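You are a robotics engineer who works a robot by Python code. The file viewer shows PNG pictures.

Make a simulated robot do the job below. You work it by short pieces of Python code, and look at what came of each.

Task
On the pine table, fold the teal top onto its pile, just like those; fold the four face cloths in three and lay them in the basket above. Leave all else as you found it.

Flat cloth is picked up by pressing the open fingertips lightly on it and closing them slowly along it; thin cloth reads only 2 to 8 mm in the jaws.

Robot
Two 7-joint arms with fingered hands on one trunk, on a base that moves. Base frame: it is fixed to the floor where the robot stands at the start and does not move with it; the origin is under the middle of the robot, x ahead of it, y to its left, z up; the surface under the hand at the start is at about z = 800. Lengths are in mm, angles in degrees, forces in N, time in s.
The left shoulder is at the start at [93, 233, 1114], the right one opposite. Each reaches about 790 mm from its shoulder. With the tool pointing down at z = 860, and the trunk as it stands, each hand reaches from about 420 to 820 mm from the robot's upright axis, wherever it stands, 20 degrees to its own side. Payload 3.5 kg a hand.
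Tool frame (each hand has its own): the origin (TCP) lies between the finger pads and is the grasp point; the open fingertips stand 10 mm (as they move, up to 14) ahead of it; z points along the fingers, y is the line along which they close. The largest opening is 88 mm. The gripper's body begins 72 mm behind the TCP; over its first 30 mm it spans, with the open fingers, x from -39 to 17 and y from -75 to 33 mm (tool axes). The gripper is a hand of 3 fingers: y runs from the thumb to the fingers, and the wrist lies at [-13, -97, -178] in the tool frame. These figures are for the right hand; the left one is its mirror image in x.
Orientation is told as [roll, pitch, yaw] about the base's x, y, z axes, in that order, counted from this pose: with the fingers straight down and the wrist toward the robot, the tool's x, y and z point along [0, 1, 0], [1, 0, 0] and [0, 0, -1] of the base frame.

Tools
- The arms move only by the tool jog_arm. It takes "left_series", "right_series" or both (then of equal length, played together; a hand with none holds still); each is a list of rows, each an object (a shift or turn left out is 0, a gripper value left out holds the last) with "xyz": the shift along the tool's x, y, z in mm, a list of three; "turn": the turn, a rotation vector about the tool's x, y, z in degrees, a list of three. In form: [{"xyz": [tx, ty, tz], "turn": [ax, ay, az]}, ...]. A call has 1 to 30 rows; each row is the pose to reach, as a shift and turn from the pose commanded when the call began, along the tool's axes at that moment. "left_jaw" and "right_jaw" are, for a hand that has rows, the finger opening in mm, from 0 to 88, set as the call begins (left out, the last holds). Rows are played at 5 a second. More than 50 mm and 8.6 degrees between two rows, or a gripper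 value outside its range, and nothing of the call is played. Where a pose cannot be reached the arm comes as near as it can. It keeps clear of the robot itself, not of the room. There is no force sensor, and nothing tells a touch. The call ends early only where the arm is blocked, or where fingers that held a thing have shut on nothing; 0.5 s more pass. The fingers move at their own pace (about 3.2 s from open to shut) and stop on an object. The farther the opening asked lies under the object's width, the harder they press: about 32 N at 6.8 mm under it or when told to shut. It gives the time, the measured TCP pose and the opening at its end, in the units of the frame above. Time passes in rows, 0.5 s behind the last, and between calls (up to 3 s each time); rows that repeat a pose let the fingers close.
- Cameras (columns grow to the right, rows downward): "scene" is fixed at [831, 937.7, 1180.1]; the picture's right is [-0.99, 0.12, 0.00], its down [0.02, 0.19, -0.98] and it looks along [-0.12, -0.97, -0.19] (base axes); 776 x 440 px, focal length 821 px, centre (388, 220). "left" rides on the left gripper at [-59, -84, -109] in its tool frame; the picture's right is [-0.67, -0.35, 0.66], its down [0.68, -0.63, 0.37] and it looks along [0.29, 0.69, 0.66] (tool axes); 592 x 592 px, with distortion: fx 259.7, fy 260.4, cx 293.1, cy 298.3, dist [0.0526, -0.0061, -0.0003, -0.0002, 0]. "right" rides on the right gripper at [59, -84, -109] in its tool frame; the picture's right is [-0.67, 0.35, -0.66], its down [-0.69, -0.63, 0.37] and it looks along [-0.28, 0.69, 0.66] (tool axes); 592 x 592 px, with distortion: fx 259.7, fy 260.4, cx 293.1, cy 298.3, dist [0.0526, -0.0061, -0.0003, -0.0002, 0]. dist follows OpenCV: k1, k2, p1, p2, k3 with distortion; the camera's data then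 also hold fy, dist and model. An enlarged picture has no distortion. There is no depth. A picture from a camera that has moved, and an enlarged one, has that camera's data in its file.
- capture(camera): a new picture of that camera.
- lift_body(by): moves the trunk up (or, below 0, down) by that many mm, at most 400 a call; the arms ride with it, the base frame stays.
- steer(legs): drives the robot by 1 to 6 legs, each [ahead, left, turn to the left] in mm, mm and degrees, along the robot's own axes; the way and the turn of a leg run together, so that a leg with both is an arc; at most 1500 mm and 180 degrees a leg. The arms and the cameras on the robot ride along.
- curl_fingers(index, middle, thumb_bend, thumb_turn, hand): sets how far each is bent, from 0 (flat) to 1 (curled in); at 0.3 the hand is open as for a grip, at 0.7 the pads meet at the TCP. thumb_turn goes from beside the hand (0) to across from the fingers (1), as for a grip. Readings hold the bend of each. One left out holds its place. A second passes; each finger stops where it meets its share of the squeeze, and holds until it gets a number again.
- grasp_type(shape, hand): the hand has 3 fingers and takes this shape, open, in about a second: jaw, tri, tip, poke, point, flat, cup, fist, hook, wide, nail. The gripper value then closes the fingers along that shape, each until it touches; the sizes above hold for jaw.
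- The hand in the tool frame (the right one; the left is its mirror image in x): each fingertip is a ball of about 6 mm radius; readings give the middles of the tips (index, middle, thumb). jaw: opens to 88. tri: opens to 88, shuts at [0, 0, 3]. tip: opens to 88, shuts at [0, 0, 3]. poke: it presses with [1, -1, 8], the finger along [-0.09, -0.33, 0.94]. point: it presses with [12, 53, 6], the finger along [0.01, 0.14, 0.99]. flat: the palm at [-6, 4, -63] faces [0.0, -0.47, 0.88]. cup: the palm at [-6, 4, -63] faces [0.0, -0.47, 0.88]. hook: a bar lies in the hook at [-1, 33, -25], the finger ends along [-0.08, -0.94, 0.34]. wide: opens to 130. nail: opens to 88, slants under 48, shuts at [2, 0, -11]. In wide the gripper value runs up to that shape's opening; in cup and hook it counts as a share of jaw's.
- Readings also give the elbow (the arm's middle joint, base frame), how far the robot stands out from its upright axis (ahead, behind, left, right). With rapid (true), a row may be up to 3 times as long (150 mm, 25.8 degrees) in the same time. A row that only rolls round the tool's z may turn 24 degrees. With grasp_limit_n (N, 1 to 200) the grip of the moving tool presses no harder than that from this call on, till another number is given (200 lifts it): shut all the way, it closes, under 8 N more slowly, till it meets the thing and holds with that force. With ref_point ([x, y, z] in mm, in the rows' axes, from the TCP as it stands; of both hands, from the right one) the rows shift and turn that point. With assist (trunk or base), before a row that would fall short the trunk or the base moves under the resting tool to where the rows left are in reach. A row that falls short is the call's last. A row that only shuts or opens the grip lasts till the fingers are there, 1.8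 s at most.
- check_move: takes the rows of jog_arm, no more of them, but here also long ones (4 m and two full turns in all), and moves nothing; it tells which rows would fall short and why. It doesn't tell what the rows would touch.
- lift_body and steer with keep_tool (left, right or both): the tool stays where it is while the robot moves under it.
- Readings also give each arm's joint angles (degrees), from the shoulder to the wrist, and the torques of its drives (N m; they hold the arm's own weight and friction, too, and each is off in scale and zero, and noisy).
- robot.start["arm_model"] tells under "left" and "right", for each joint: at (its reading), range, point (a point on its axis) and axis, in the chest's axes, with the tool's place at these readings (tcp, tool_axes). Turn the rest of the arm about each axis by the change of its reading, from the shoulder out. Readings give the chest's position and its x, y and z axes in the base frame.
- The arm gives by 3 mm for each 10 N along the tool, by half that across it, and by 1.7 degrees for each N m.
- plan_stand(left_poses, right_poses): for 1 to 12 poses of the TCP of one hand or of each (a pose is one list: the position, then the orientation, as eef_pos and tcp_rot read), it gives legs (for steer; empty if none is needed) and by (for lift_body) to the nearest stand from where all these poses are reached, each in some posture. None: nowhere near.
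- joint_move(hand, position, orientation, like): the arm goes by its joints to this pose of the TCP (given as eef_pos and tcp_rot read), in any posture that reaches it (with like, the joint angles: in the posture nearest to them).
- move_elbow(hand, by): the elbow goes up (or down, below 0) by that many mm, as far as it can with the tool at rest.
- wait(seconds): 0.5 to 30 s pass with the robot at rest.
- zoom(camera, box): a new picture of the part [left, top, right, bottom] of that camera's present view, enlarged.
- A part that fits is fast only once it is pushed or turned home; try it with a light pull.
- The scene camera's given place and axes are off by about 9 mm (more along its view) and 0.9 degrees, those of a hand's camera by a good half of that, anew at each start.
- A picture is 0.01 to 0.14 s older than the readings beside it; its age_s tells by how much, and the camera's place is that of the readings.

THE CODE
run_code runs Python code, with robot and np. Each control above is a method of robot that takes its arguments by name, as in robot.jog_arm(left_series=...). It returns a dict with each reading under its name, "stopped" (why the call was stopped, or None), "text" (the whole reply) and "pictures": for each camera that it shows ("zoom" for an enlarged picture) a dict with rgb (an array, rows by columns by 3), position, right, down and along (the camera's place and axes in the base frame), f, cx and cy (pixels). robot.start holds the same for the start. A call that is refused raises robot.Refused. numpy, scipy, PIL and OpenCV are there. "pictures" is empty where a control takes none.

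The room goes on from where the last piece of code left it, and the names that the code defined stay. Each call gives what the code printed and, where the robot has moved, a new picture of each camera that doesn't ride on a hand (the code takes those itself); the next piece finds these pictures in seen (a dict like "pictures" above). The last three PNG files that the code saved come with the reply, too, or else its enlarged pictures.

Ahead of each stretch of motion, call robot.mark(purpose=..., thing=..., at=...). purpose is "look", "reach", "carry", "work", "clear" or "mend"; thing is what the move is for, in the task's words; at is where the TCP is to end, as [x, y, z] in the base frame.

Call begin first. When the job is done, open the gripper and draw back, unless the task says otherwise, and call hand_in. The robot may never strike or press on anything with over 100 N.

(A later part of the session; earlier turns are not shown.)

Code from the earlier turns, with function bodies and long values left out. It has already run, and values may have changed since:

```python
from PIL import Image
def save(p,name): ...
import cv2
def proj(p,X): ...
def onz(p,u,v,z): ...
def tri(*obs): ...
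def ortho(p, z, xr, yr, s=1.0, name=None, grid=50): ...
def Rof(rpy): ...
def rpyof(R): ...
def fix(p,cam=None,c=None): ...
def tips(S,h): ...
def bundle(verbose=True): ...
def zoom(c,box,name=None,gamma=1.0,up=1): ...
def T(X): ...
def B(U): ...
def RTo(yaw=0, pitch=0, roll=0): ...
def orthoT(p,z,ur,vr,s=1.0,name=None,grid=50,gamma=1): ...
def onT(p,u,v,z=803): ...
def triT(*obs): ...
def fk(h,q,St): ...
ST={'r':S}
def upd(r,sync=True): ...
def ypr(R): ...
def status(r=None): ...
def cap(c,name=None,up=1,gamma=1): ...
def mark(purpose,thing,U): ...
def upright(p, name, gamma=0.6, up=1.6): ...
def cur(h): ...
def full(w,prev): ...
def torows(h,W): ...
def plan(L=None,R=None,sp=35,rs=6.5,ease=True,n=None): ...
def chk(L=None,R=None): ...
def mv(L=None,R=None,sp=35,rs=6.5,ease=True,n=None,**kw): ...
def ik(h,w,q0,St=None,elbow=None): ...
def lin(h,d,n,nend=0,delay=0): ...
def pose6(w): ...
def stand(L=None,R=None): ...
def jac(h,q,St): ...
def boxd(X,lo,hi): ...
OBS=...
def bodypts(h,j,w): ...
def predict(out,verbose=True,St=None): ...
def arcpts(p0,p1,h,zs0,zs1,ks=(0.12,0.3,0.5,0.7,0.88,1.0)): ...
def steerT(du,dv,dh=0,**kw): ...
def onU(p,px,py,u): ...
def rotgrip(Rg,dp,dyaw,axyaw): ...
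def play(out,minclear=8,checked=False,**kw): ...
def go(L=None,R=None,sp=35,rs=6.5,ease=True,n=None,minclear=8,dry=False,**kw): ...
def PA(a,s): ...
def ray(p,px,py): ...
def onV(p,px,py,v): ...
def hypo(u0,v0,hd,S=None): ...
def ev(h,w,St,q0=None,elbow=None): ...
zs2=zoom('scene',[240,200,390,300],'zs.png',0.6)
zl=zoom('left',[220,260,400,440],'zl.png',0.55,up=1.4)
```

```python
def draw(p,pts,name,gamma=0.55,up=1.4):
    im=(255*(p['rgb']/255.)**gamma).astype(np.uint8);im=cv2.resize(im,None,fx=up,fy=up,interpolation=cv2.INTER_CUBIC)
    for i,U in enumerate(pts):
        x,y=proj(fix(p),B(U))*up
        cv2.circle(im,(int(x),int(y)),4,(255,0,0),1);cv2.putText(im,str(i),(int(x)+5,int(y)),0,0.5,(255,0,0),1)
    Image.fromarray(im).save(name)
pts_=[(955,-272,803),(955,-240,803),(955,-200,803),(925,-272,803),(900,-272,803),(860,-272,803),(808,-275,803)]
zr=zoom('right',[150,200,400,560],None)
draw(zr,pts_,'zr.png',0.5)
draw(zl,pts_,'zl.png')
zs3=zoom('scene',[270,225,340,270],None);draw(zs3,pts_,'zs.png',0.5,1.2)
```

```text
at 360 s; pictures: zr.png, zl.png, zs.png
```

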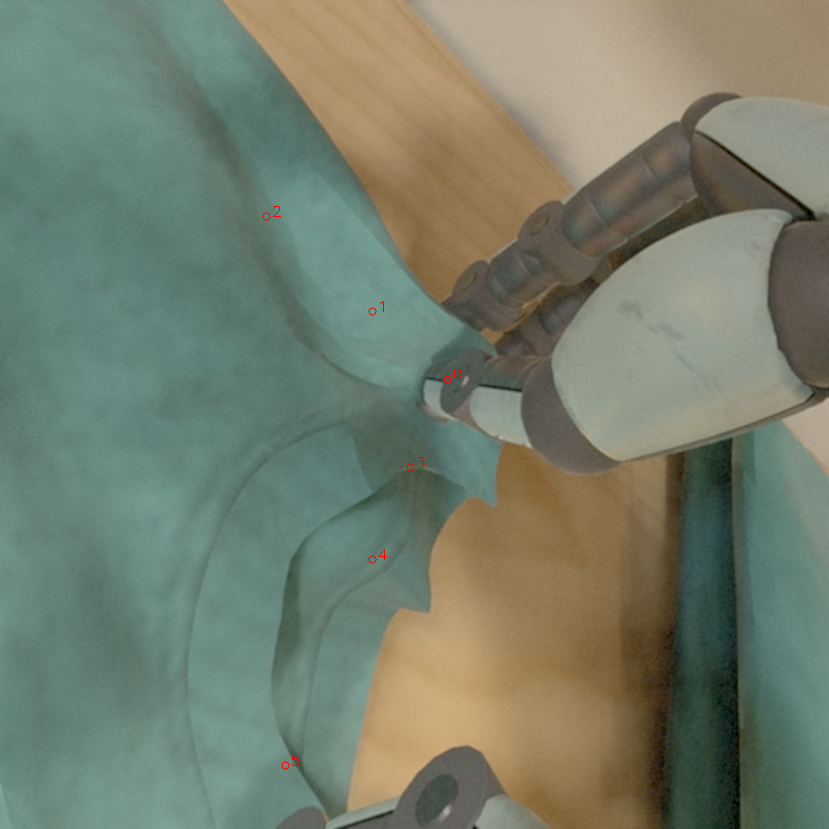

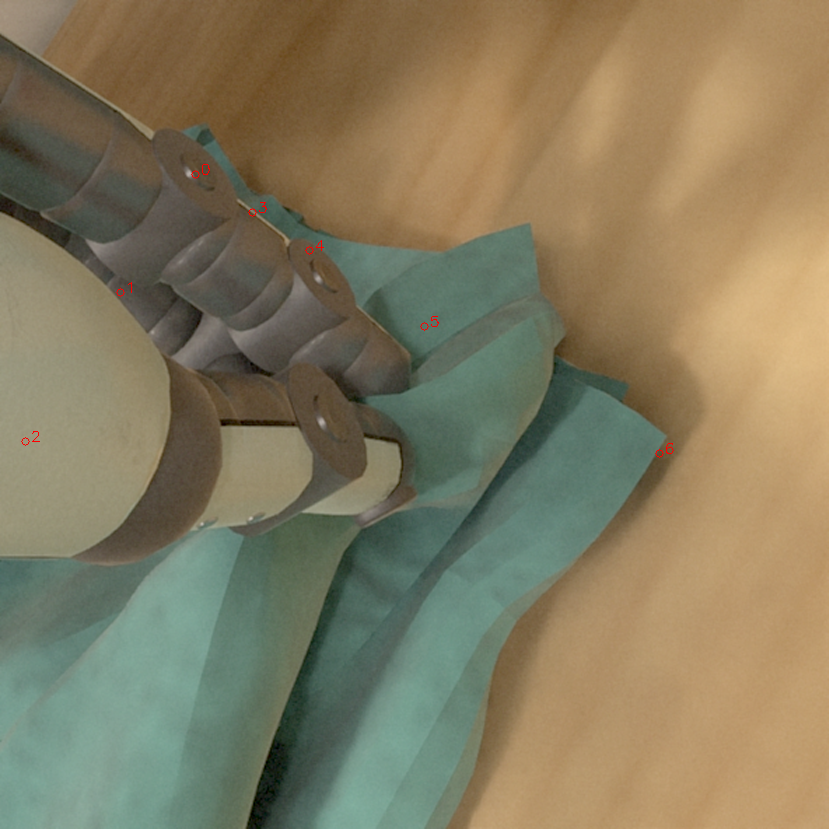

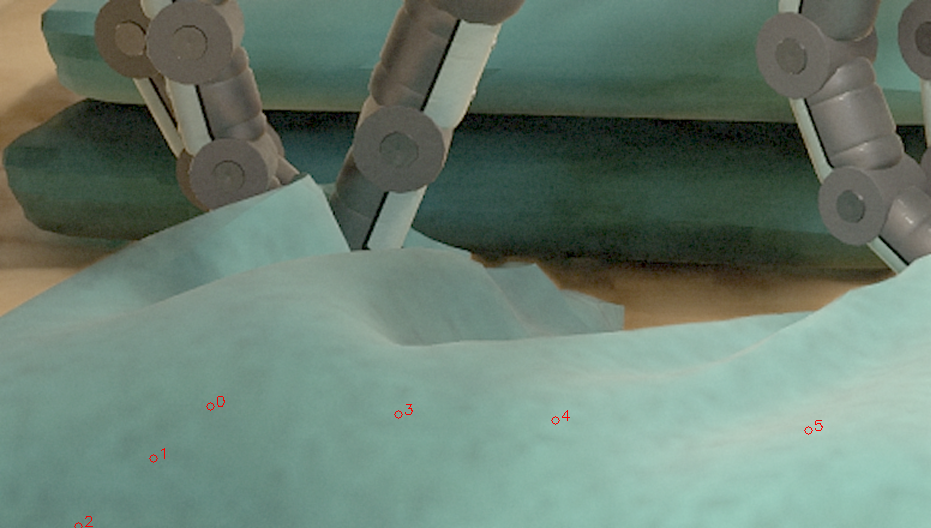

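```python
mark('mend','right corners of the folded teal top',[926,-250,812])
r=go(L=[(824,-249,826,-22,8)],R=[(936,-230,826,0,3)],sp=10,quiet=True)
r=play({'left':lin('left',[-11,4,0],5,1),'right':lin('right',[14,0,0],5,1)},lj=27,rj=33,quiet=True)
R=[(950,-232,850,0,3),(926,-252,852,48,12)]
L=[(812,-245,846,-22,8),(812,-247,846,-22,10)]
o=go(L=L,R=R,sp=14,dry=True)
```

```text
left clear {'table': 75} end elbow [ 571.   52. 1039.] q [123  16 -95  58  87 -56  76] lim 37 err 0
right clear {'shelf': 84, 'back': 102, 'table': 72} end elbow [ 580. -385. 1010.] q [110  40 -82  52  89 -65  62] lim 50 err 0
left clear {'table': 84} end elbow [ 571.   65. 1057.] q [125  19 -95  65  84 -58  83] lim 41 err 0
right clear {'shelf': 70, 'back': 88, 'table': 83} end elbow [ 570. -426.  976.] q [ 99  45 -56  44 121 -64 -18] lim 41 err 0
at 363 s; pictures: scene
```

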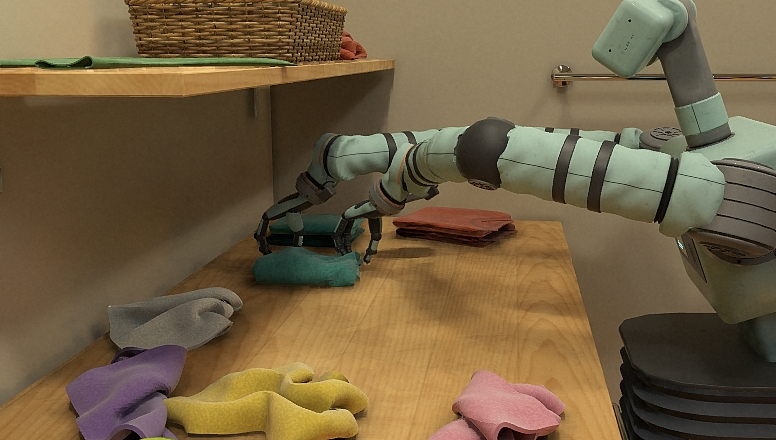

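```python
r=go(L=[(812,-245,838,-22,8),(812,-247,838,-22,10)],R=R,sp=14)
pl=cap('left','l.png',1,0.7);pr=cap('right','r.png',1,0.7)
orthoT(pr,808,(780,1000),(-340,-150),4,'or.png',gamma=0.6)
print([T(t).round() for t in tips(ST['r'],'left')],[T(t).round() for t in tips(ST['r'],'right')])
```

```text
left clear {'table': 80} end elbow [ 572.   65. 1053.] q [125  19 -96  65  83 -57  83] lim 40 err 0
right clear {'shelf': 70, 'back': 88, 'table': 83} end elbow [ 570. -426.  976.] q [ 99  45 -56  44 121 -64 -18] lim 41 err 0
t 368.0 stopped None base [141.2 -95.2] -0.2 chest [223.  -97.4 987.2] bow 21.1 travel [-83.0, 372.0] out [830.0, 240.0, 300.0, 400.0]
  left [ 812.1 -247.2  838.5] [-22.2   9.9  -0.7] w 29.6 elbow [ 568.5   66.4 1060. ] q [126  19 -97  66  83 -57  84]
  right [ 925.9 -252.5  852. ] [47.8 12.   0.3] w 34.2 elbow [ 565.7 -430.7  975. ] q [ 98  45 -54  47 119 -65 -16]
[array([ 829., -260.,  840.]), array([ 834., -246.,  839.]), array([ 794., -240.,  833.])] [array([ 937., -232.,  854.]), array([ 949., -242.,  854.]), array([ 911., -269.,  845.])]
at 368 s; pictures: scene, l.png, r.png, or.png
```

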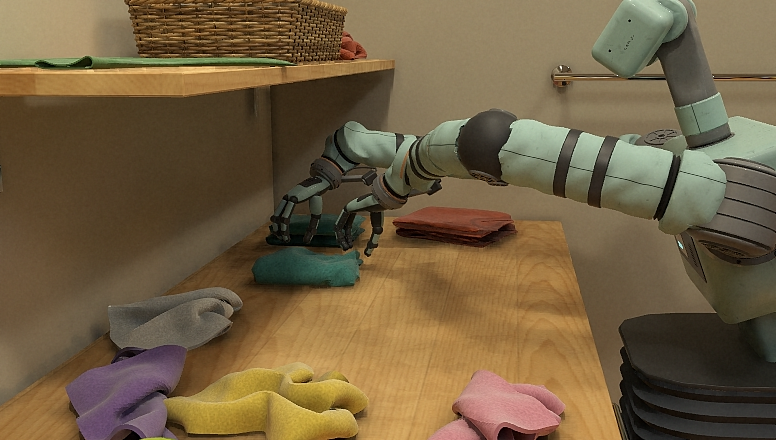

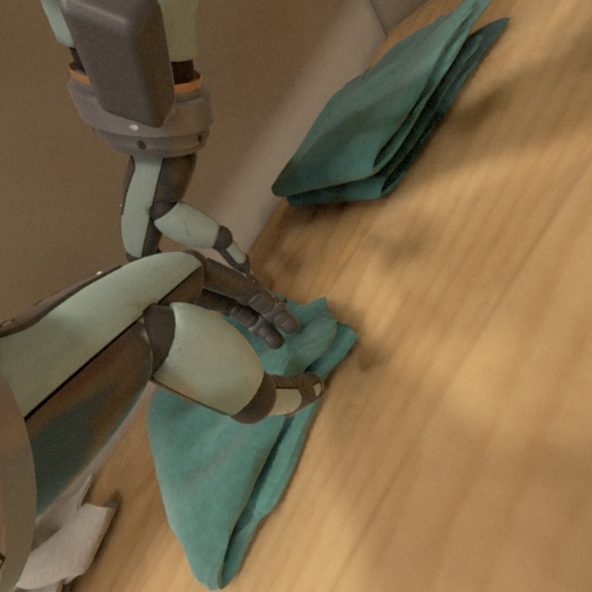

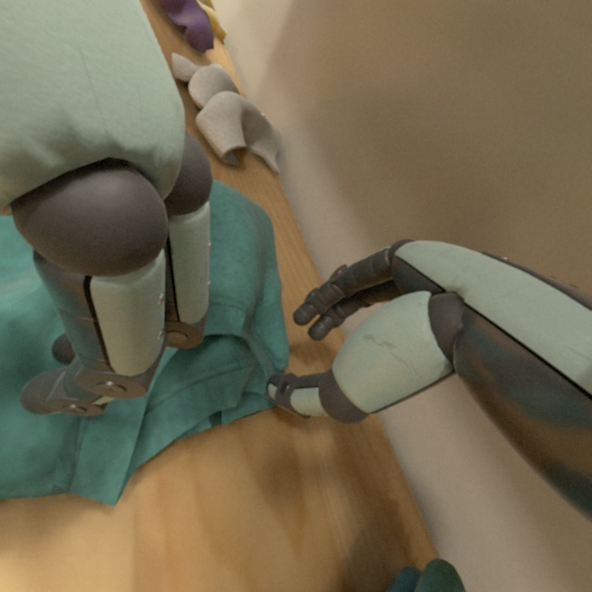

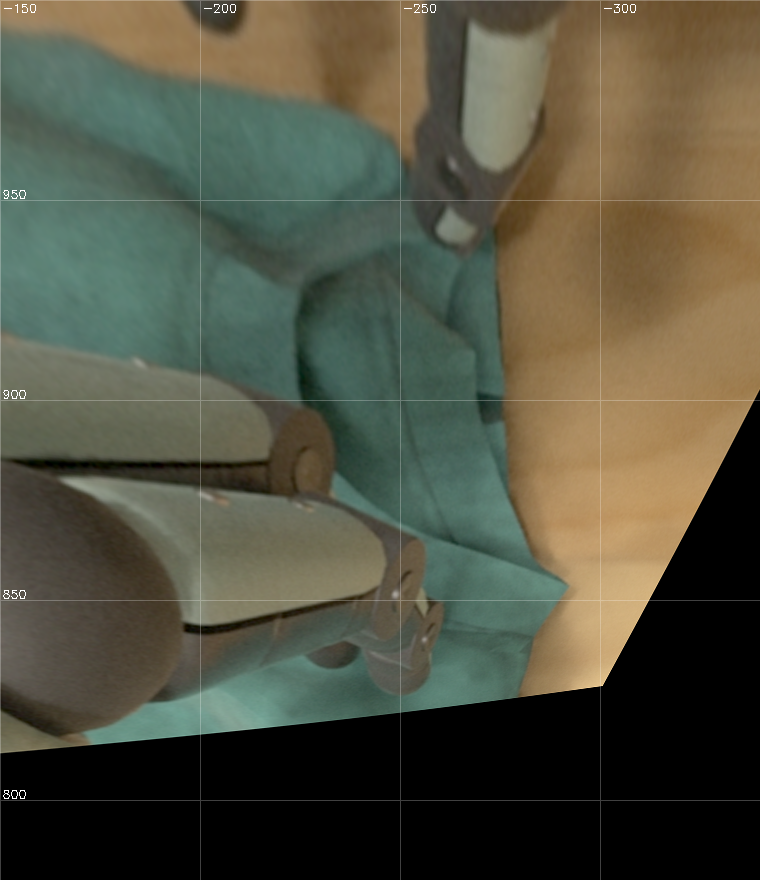

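```python
zr=zoom('right',[170,310,330,470],None)
pts_=[(955,-272,803),(911,-269,803),(925,-272,803),(900,-275,803),(937,-232,810),(949,-242,810),(860,-275,803)]
draw(zr,pts_,'zr.png',0.5)
zs3=zoom('scene',[260,215,380,285],None);draw(zs3,pts_,'zs.png',0.55,1.2)
```

```text
at 368 s; pictures: zr.png, zs.png
```

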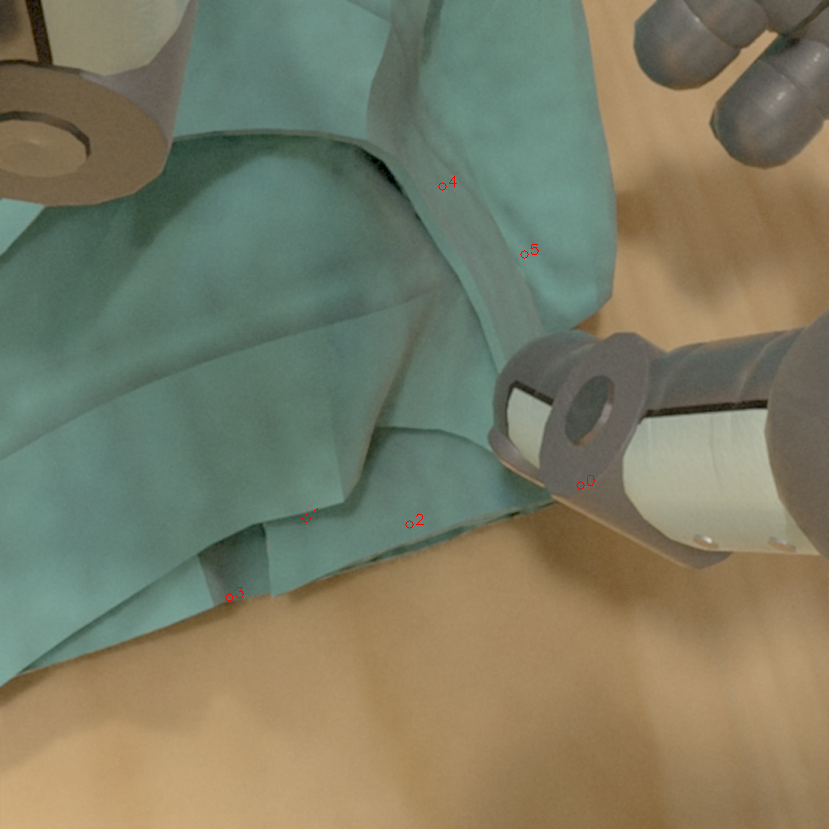

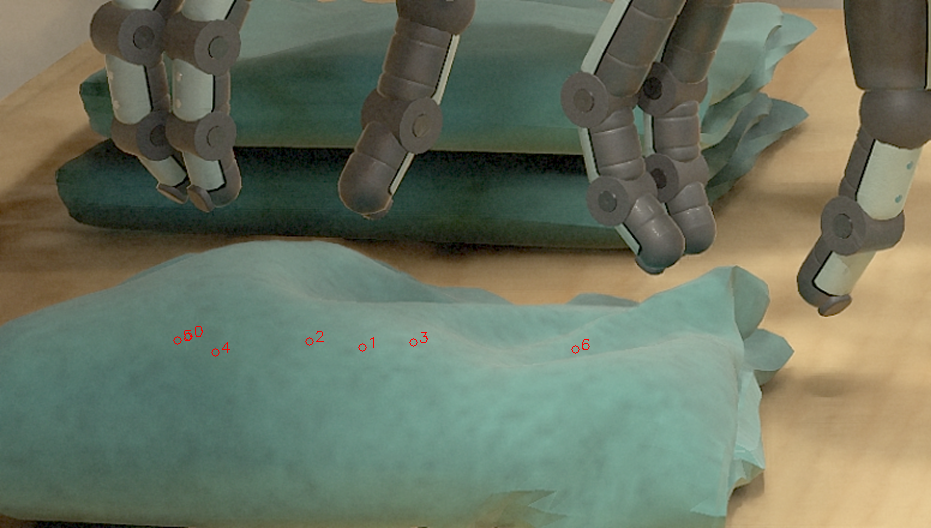

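```python
L=[(816,-248,822,-22,10),(816,-248,810,-22,10)]
R=[(930,-254,828,48,8),(930,-254,813,48,8)]
r=go(L=L,R=R,sp=[14,8])
print([T(t).round(1) for t in tips(ST['r'],'left')],[T(t).round(1) for t in tips(ST['r'],'right')])
pl=cap('left','l.png',1,0.7)
zr=zoom('right',[170,260,380,470],'zr.png',0.5,1.3)
k=np.array([1,2,3,4,5,6,7,7,7,7])/7.
ps=np.array([0.08,0.18,0.32,0.5,0.72,0.9,1,1,1,1])
def ramp(h,dist,dp,dz):
    w=cur(h);a=np.radians(w[3]);W=np.tile(w,(len(k),1))
    W[:,0]+=dist*np.cos(a)*k;W[:,1]+=dist*np.sin(a)*k;W[:,4]+=dp*ps;W[:,2]+=dz*ps
    return W
oc={'left':ramp('left',14,24,-3),'right':ramp('right',15,24,-4)}
print(predict(oc))
t=robot.check_move(**{h+'_series':torows(h,W) for h,W in oc.items()})['text'];print(t)
```

```text
left clear {'table': 60} end elbow [ 573.   59. 1038.] q [123  17 -98  63  80 -54  84] lim 39 err 0
right clear {'shelf': 93, 'table': 62} end elbow [ 576. -402.  963.] q [ 98  40 -54  36 119 -67 -21] lim 33 err 0
t 369.3 stopped None base [141.2 -95.2] -0.2 chest [221.1 -97.  987.7] bow 21.0 travel [-83.0, 372.0] out [840.0, 240.0, 300.0, 380.0]
  left [ 815.9 -248.6  813.7] [-22.1  10.1  -0.7] w 27.8 elbow [ 570.1   60.6 1042. ] q [123  17 -97  64  80 -55  84]
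  right [ 930.1 -254.2  816.1] [48.   8.1  0. ] w 34.2 elbow [ 572.2 -405.1  966. ] q [ 98  40 -54  38 118 -67 -20]
[array([ 831.9, -261.1,  813. ]), array([ 838. , -247.3,  815. ]), array([ 798.1, -240.9,  808.2])] [array([ 941.3, -233.2,  816.8]), array([ 953.2, -243.9,  816.1]), array([ 915.5, -271.5,  810.8])]
left clear {'table': 28} end elbow [ 578.   79. 1008.] q [ 116   19 -100   74   34  -59  121] lim 39 err 0
right clear {'table': 31} end elbow [ 550. -439.  902.] q [ 83  42 -39  48 123 -47 -43] lim 33 err 0
28.98372034946817
every row is in reach
left fingertips at the last pose, as now bent (base frame): [[744.0, -478.0, 816.0], [754.0, -466.0, 815.0], [723.0, -454.0, 795.0]]
right fingertips at the last pose, as now bent (base frame): [[858.0, -465.0, 818.0], [867.0, -478.0, 819.0], [829.0, -490.0, 796.0]]
at 370 s; pictures: scene, l.png, zr.png
```

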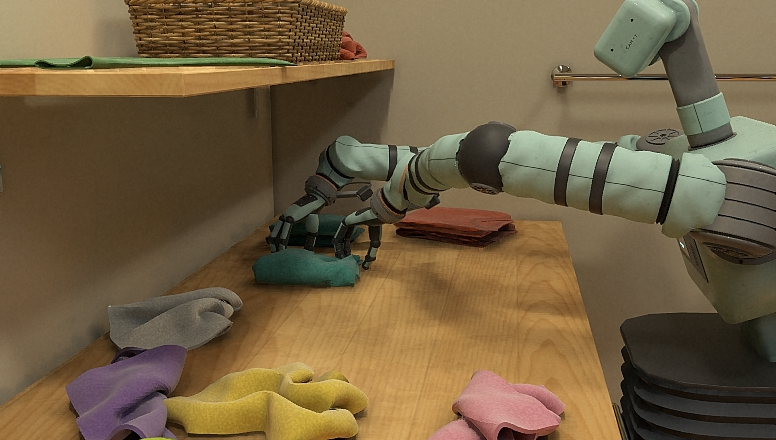

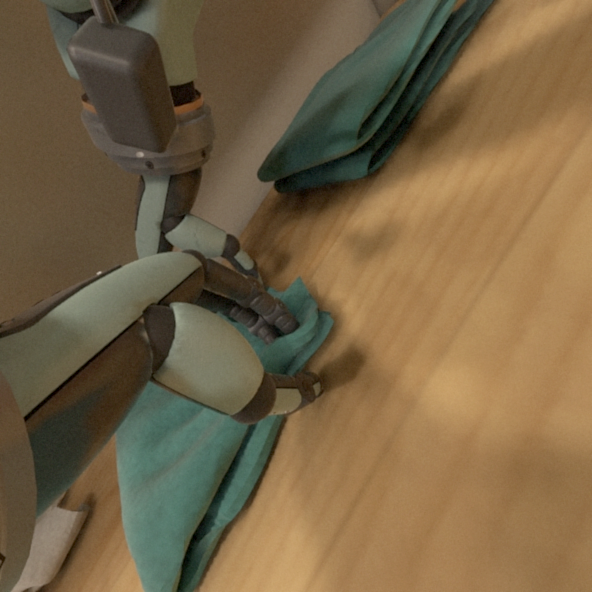

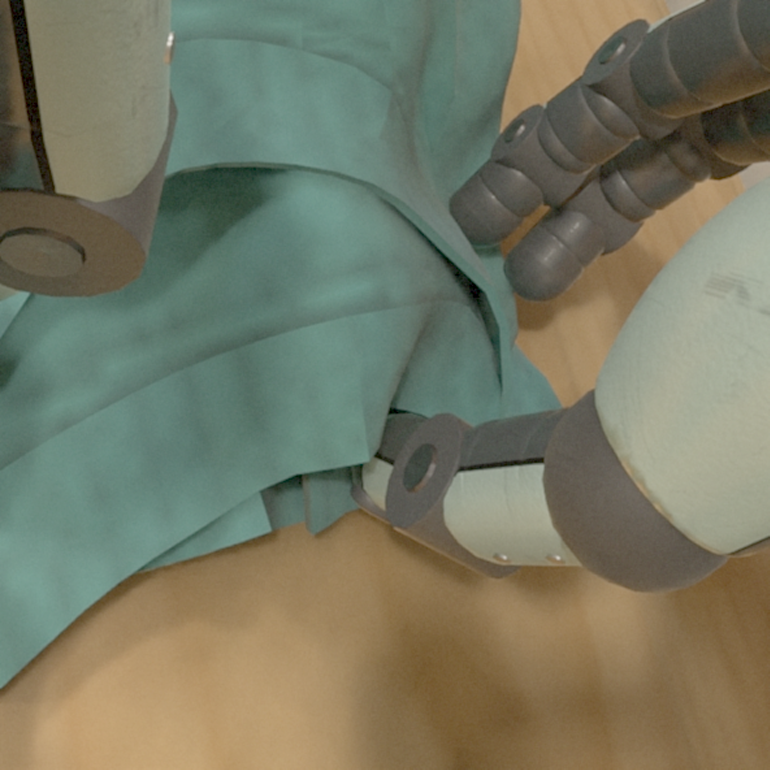

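```python
OBS['rust']=([540,-680,800],[700,-430,848]);OBS['rust2']=([700,-680,800],[800,-470,848]);OBS['teal']=([840,-545,800],[1010,-375,847])
upd(robot.move_elbow(hand='right',by=75),sync=False);status()
print(predict(oc))
```

```text
t 372.1 stopped None base [141.2 -95.2] -0.2 chest [220.8 -97.  989.3] bow 20.9 travel [-83.0, 372.0] out [830.0, 240.0, 300.0, 380.0]
  left [ 816.1 -248.8  814.2] [-22.1  10.2  -0.6] w 28.1 elbow [ 569.1   60.3 1043. ] q [123  17 -98  64  80 -55  84]
  right [ 930.6 -254.   814.5] [47.9  8.2 -0. ] w 25.2 elbow [ 573.4 -401.7 1013. ] q [110  43 -97  37 157 -53 -34]
left clear {'table': 28, 'teal': 107} end elbow [ 578.   78. 1008.] q [ 116   19 -100   74   34  -58  121] lim 39 err 0
right clear {'shelf': 115, 'table': 35, 'rust': 32, 'rust2': 47, 'teal': 13} end elbow [ 556. -450.  955.] q [ 94  49 -75  48 164 -35 -63] lim 0 err 0
13.866693206371536
at 372 s; pictures: scene
```

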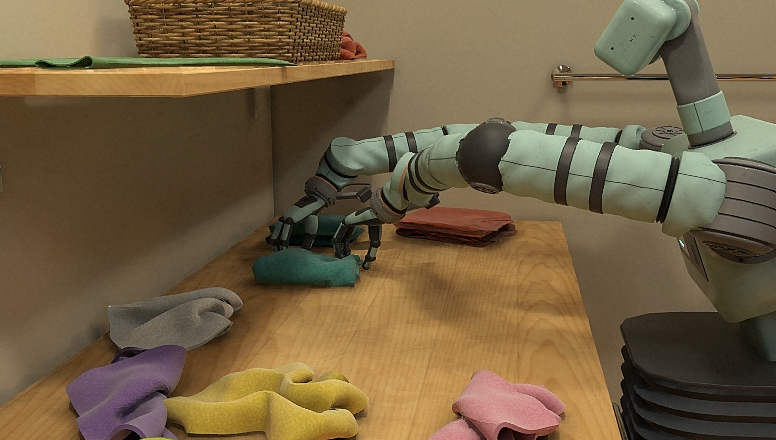

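```python
print([T(t).round(1) for t in tips(ST['r'],'right')],ST['r']['right_fingertips'])
zr=zoom('right',[170,260,380,470],'zr.png',0.5,1.3)
zs3=zoom('scene',[240,190,400,300],'zs.png',0.55)
print(ST['r']['text'])
t=robot.check_move(**{h+'_series':torows(h,W) for h,W in oc.items()})['text'];print(t)
```

```text
[array([ 936.6, -239.4,  814.6]), array([ 949.4, -246.6,  815.1]), array([ 922.6, -261.6,  812.3])] [[5.3, 14.7, 2.0], [-9.0, 18.0, 2.0], [0.8, -11.2, 0.6]]
clock: 372.1
left_eef_pos: [722.3, -454.1, 814.2]
left_tcp_rot: [-0.6, -10.2, -37.3]
left_grip_width: 28.1
left_shape: jaw
left_bend: [0.58, 0.58, 0.58, 1.0]
left_fingertips: [[-5.8, 19.9, 3.2], [9.3, 18.9, 2.9], [0.1, -20.0, 3.7]]
left_joint angles: [122.8, 17.1, -97.5, 63.5, 79.8, -54.6, 84.3]
left_joint torques: [12.16, 2.87, 2.19, -0.69, 0.43, -0.14, -0.06]
left_elbow: [565.0, -91.0, 1043.0]
right_eef_pos: [831.4, -489.1, 814.5]
right_tcp_rot: [0.0, -8.2, 32.7]
right_grip_width: 25.2
right_shape: jaw
right_bend: [0.62, 0.6, 0.61, 1.0]
right_fingertips: [[5.3, 14.7, 2.0], [-9.0, 18.0, 2.0], [0.8, -11.2, 0.6]]
right_joint angles: [110.0, 42.9, -96.8, 37.1, 157.2, -53.4, -33.7]
right_joint torques: [15.86, 3.97, 2.99, -1.15, 0.13, 0.01, 0.21]
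right_elbow: [448.0, -538.0, 1013.0]
right hand out of reach, approached as far as the arm can: row 1
trunk travel left (down, up): [-83.0, 372.0]
robot x, y, heading: [111.3, -128.9, -15.4]
stands out: [830.0, 240.0, 300.0, 380.0]
chest position: [187.6, -151.5, 989.3]
chest axes: [[0.9017, -0.2451, -0.3563], [0.2625, 0.9649, 0.0007], [0.3436, -0.0942, 0.9344]]
every row is in reach
left fingertips at the last pose, as now bent (base frame): [[745.0, -477.0, 815.0], [754.0, -466.0, 816.0], [722.0, -453.0, 794.0]]
right fingertips at the last pose, as now bent (base frame): [[853.0, -469.0, 816.0], [861.0, -480.0, 816.0], [835.0, -487.0, 802.0]]
at 372 s; pictures: scene, zr.png, zs.png
```

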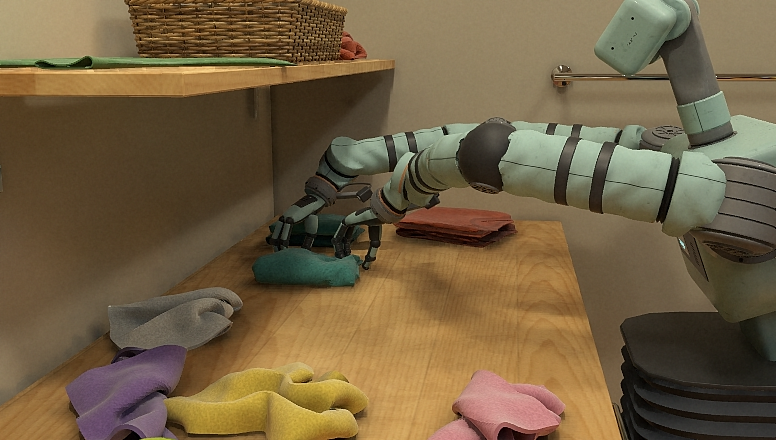

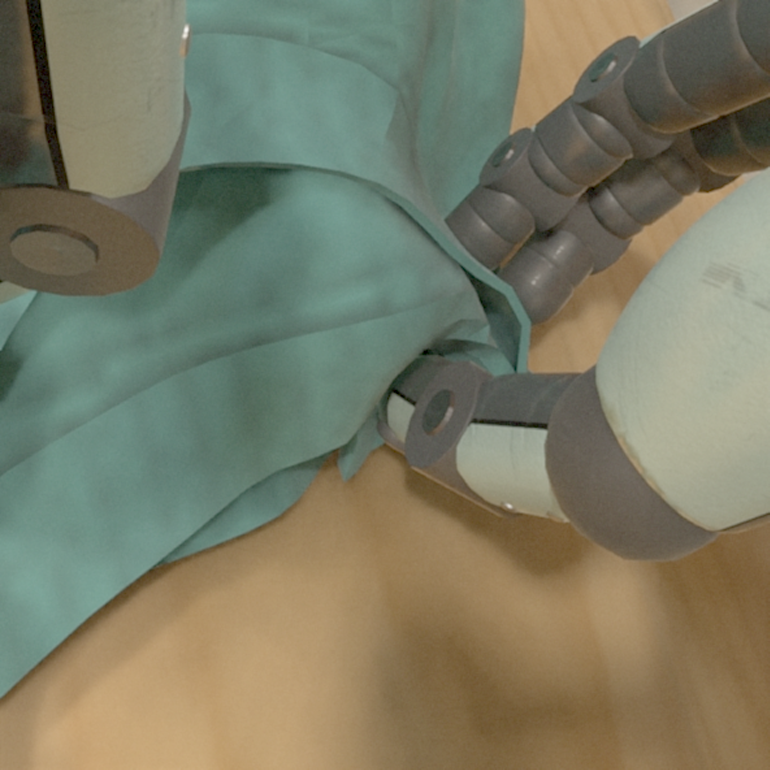

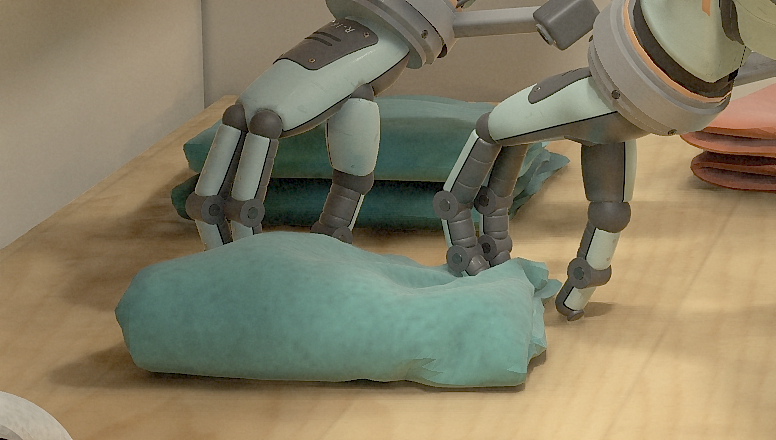

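```python
r=play({'right':lin('right',[1,1,-1,0,9],2)},quiet=True)
oc={'left':ramp('left',14,24,-3),'right':None}
W=lin('right',[4,4.5,-3,0,11],3,7);oc['right']=W
r=play(oc,lj=0,rj=0,lim=20)
print([T(t).round(1) for t in tips(ST['r'],'left')],[T(t).round(1) for t in tips(ST['r'],'right')])
cl,cr=cur('left'),cur('right')
r=go(L=[(cl[0],cl[1]-4,838)],R=[(cr[0],cr[1]-6,840)],sp=9)
pl=cap('left','l.png',1,0.7);pr=cap('right','r.png',1,0.7)
zs3=zoom('scene',[240,190,400,300],'zs.png',0.55)
```

```text
t 375.6 stopped None base [141.2 -95.2] -0.2 chest [218.8 -96.6 989.4] bow 20.8 travel [-83.0, 372.0] out [830.0, 240.0, 300.0, 420.0]
  left [ 826.6 -253.   814.1] [-21.9  34.5  -0.8] w 0.0 elbow [ 577.6   82.3 1013. ] q [116  20 -99  76  34 -60 122]
  right [ 933.5 -248.5  812.3] [47.8 28.2  0.3] w 9.0 elbow [ 552.5 -458.2  961. ] q [ 94  50 -72  51 151 -36 -50]
[array([ 830.7, -260.8,  813.8]), array([ 837. , -247.1,  814.3]), array([ 821.6, -250.6,  807.8])] [array([ 940.4, -239.3,  814.4]), array([ 945.7, -248.8,  814.3]), array([ 932. , -250.1,  810.6])]
left clear {'table': 35, 'teal': 114} end elbow [ 575.   78. 1027.] q [119  19 -99  74  38 -58 118] lim 41 err 0
right clear {'table': 50, 'rust': 42, 'rust2': 57, 'teal': 22} end elbow [ 553. -456.  975.] q [ 97  51 -73  50 152 -40 -48] lim 12 err 0
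t 377.1 stopped None base [141.3 -95.2] -0.2 chest [222.5 -97.6 988.6] bow 21.0 travel [-83.0, 372.0] out [830.0, 240.0, 300.0, 430.0]
  left [ 829.5 -257.6  838.5] [-22.   34.3  -0.7] w 0.0 elbow [ 576.7   82.1 1030. ] q [120  21 -98  77  38 -60 119]
  right [ 934.9 -255.3  840.2] [47.7 28.1  0.4] w 8.7 elbow [ 549.5 -466.2  967. ] q [ 94  52 -66  54 142 -40 -42]
at 378 s; pictures: scene, l.png, r.png, zs.png
```

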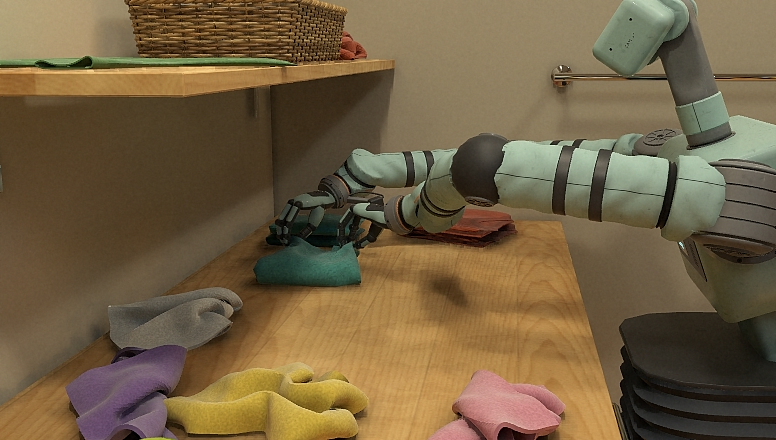

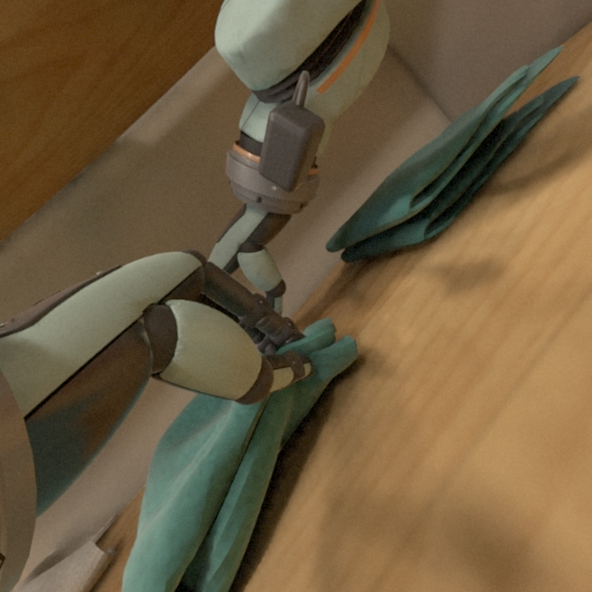

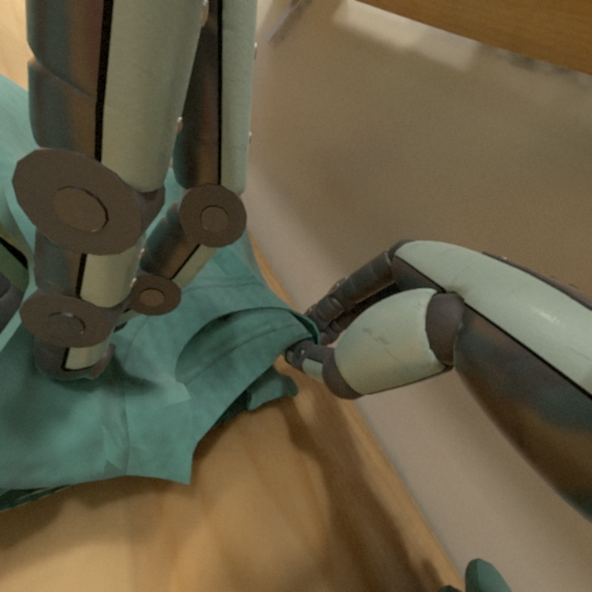

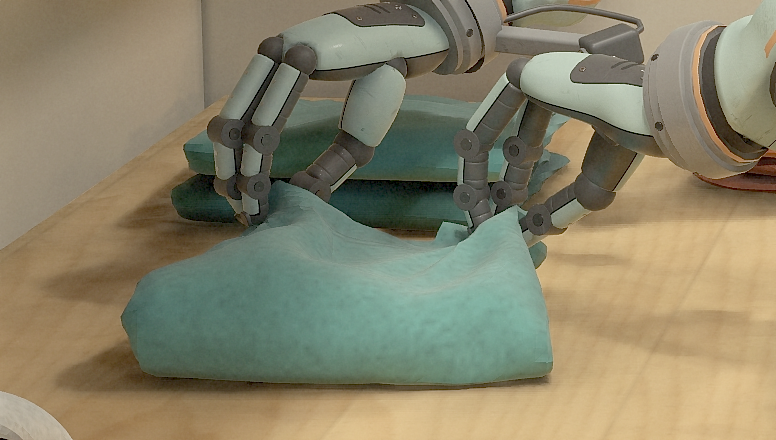

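```python
zr=zoom('right',[200,280,380,460],None)
pts_=[(955,-272,803),(925,-272,803),(900,-275,803),(935,-255,803),(860,-275,803),(935,-255,830)]
draw(zr,pts_,'zr.png',0.5)
zl=zoom('left',[220,260,400,440],None);draw(zl,pts_,'zl.png',0.5)
```

```text
at 378 s; pictures: zr.png, zl.png
```

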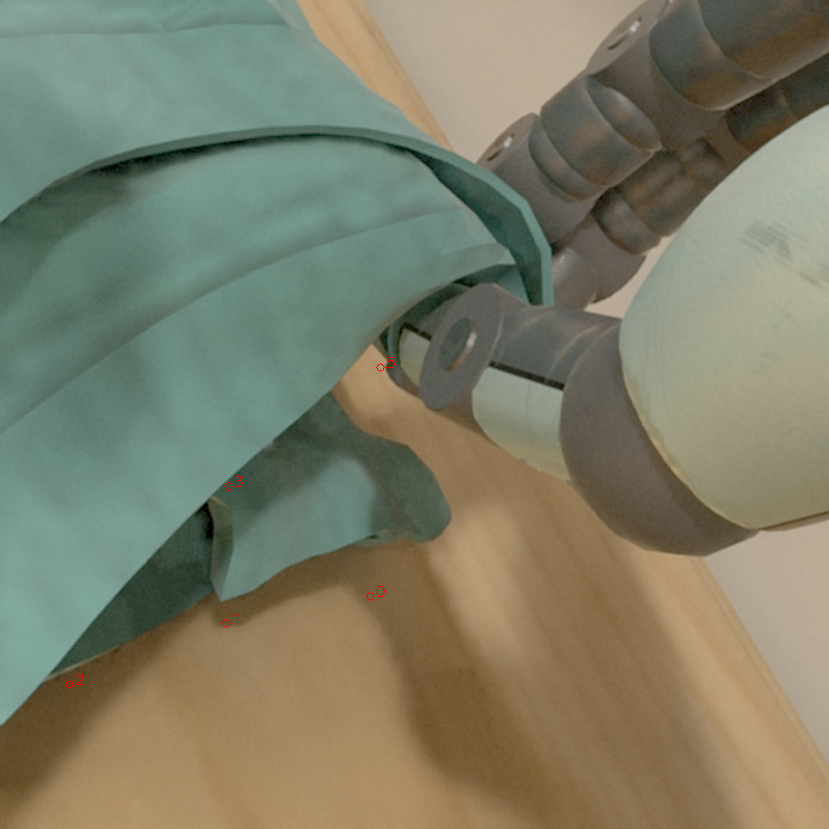

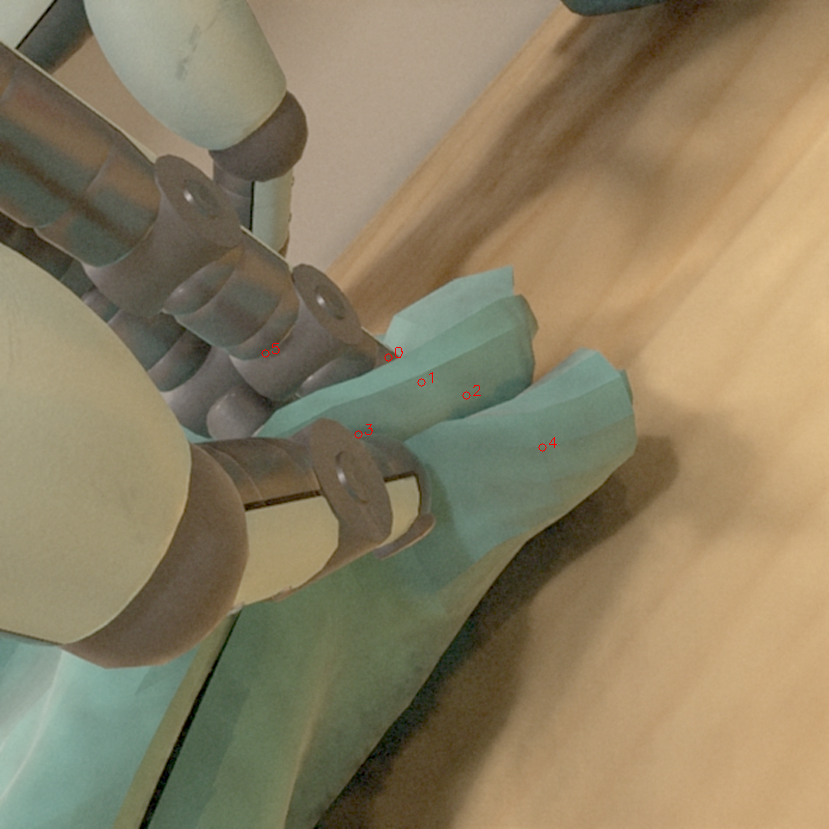

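```python
mark('mend','far hem corner of the teal top',[949,-258,810])
R=[(938,-235,852,28,15),(930,-200,848,6,4),(930,-195,836,5,3)]
r=go(R=R,sp=14,quiet=True)
r=play({'right':lin('right',[6,0,0],3,2)},rj=28,quiet=True)
r=go(R=[(937,-196,868,4,2),(946,-256,862,0,1)],sp=[14,20])
pr=cap('right','r.png',1,0.7)
orthoT(pr,808,(780,1000),(-340,-150),4,'or.png',gamma=0.6)
zs3=zoom('scene',[240,190,400,300],'zs.png',0.55)
```

```text
right clear {'shelf': 70, 'back': 108, 'table': 82, 'rust': 59, 'rust2': 79, 'teal': 51} end elbow [ 574. -336. 1080.] q [ 128   33 -124   51  121  -43   52] lim 22 err 0
right clear {'shelf': 49, 'back': 90, 'table': 96} end elbow [ 574. -356. 1073.] q [ 125   37 -119   43  127  -52   45] lim 26 err 0
t 383.6 stopped None base [141.2 -95.2] -0.2 chest [222.4 -96.9 989.3] bow 21.0 travel [-83.0, 372.0] out [860.0, 240.0, 300.0, 340.0]
  left [ 829.9 -257.5  838.4] [-21.9  34.2  -0.8] w 0.0 elbow [ 576.    80.8 1030. ] q [119  20 -98  76  38 -60 119]
  right [ 947.3 -255.9  862. ] [-0.3  1.1  0.2] w 26.7 elbow [ 569.3 -356.2 1080. ] q [ 126   37 -120   44  127  -52   46]
at 384 s; pictures: scene, r.png, or.png, zs.png
```

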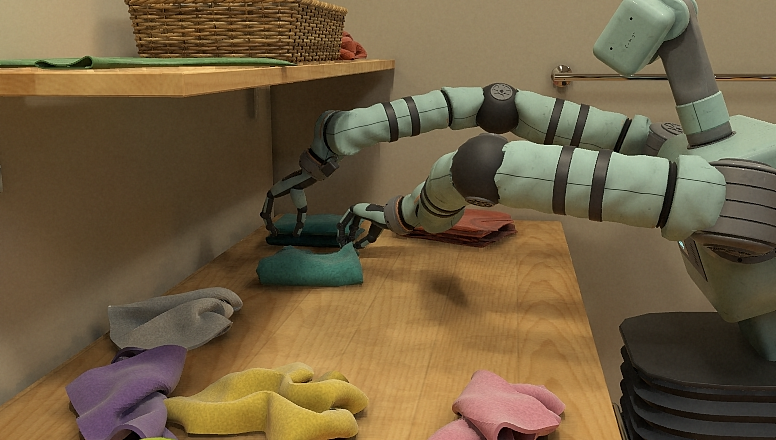

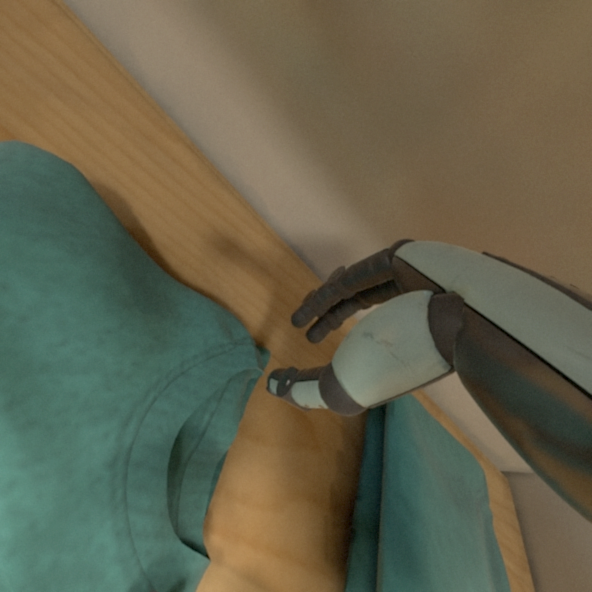

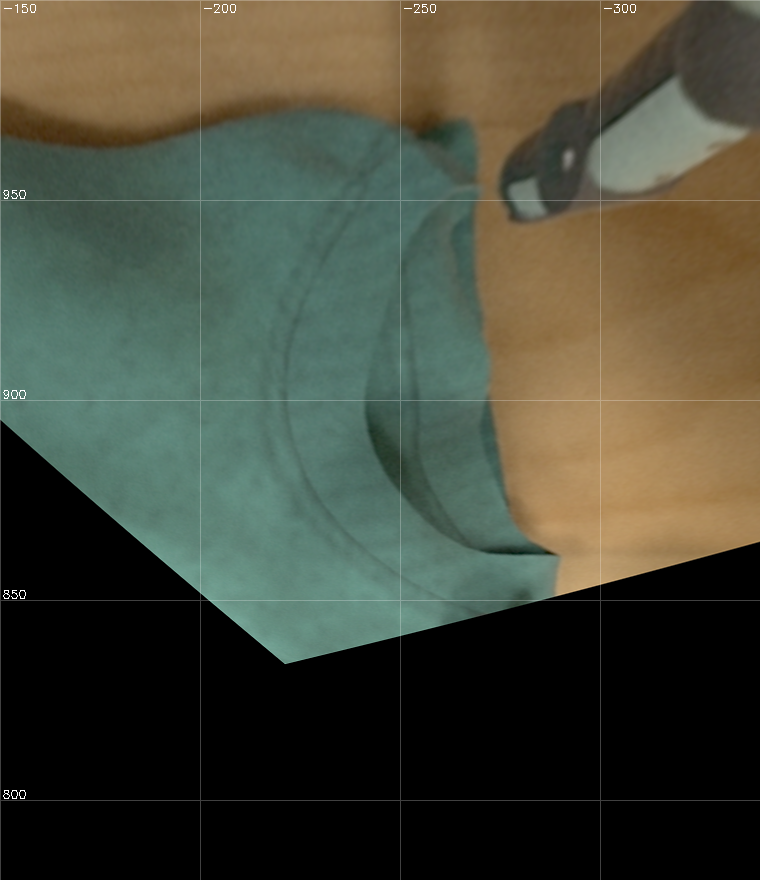

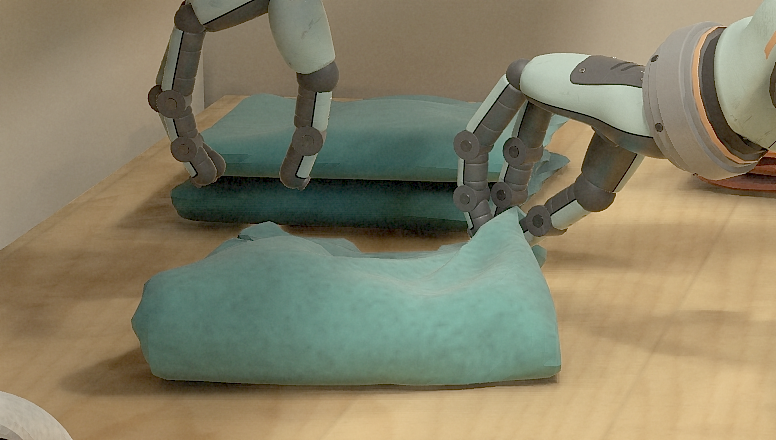

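```python
zr=zoom('right',[180,290,320,430],None)
pts_=[(965,-266,803),(935,-256,803),(935,-268,803),(950,-240,803),(978,-256,803)]
draw(zr,pts_,'zr.png',0.5)
for px,py,v in ((268,222,-255),(240,232,-235),(350,240,-268)):
    print(onV(zs3,px,py,v))
o=go(R=[(957,-290,835,0,3),(957,-285,817,0,3),(957,-256,816,0,3),(957,-256,810,0,3)],sp=12,dry=True)
```

```text
[ 937.  -255.   834.3]
[ 944.4 -235.   834.2]
[ 902.7 -268.   824.2]
right clear {'shelf': 54, 'back': 81, 'table': 56, 'teal': 74} end elbow [ 581. -349. 1042.] q [ 120   34 -121   40  123  -44   45] lim 26 err 0
at 384 s; pictures: scene, zr.png
```

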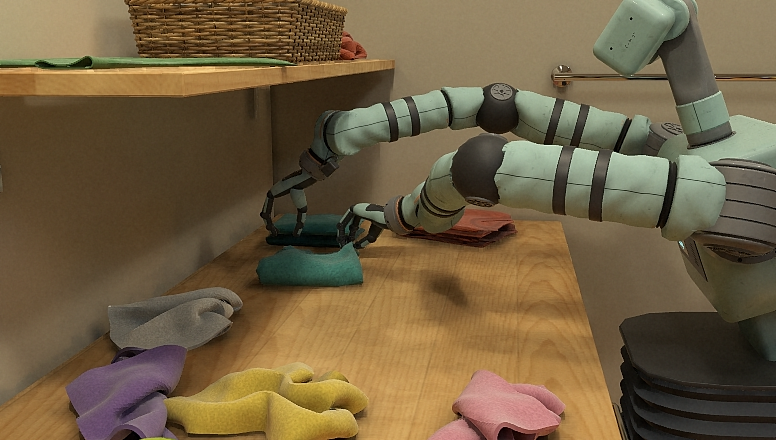

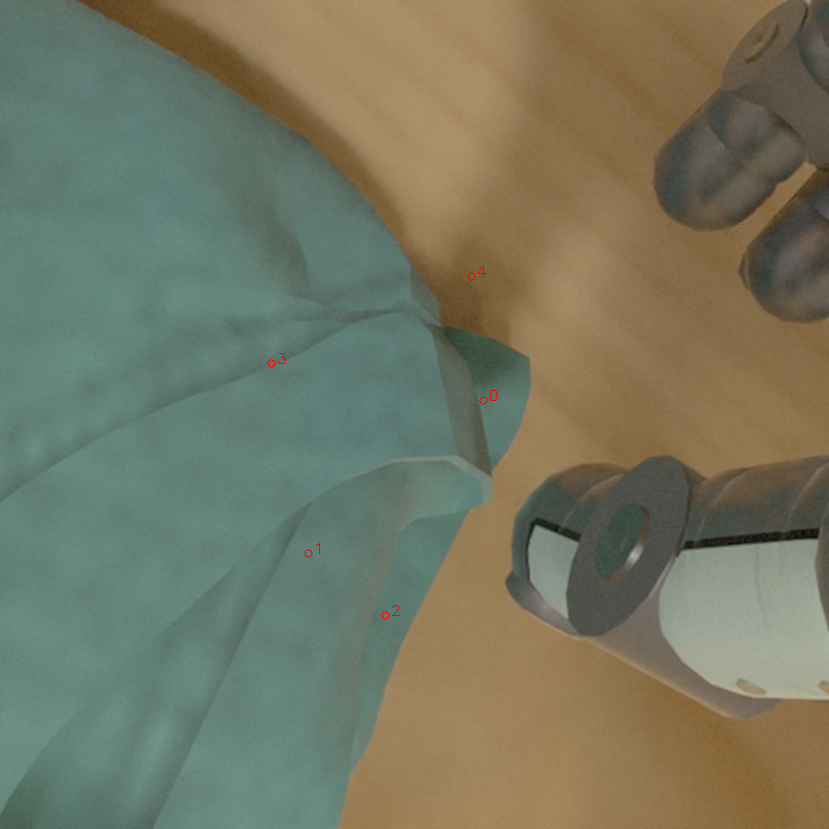

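```python
r=go(R=[(955,-284,842,0,2),(956,-282,823,0,2),(956,-257,821,0,2),(956,-257,809.5,0,2)],sp=[16,12,10,8])
zr=zoom('right',[190,270,370,450],'zr.png',0.5,1.4)
print([T(t).round(1) for t in tips(ST['r'],'right')])
```

```text
right clear {'shelf': 56, 'back': 81, 'table': 55, 'teal': 81} end elbow [ 582. -347. 1040.] q [ 119   34 -120   39  125  -46   44] lim 27 err 0
t 386.3 stopped None base [141.2 -95.2] -0.2 chest [220.6 -96.8 989.7] bow 20.8 travel [-83.0, 372.0] out [870.0, 240.0, 300.0, 330.0]
  left [ 828.8 -257.3  839.1] [-21.9  34.3  -0.7] w 0.0 elbow [ 576.    80.8 1030. ] q [119  20 -98  76  38 -60 119]
  right [ 956.3 -256.5  813.8] [-0.3  1.7  0.4] w 27.0 elbow [ 577.9 -349.7 1042. ] q [ 120   34 -118   39  123  -48   45]
[array([ 976.8, -251.3,  811.3]), array([ 976.1, -265.9,  810.9]), array([ 935.8, -256.9,  810.1])]
at 386 s; pictures: scene, zr.png
```

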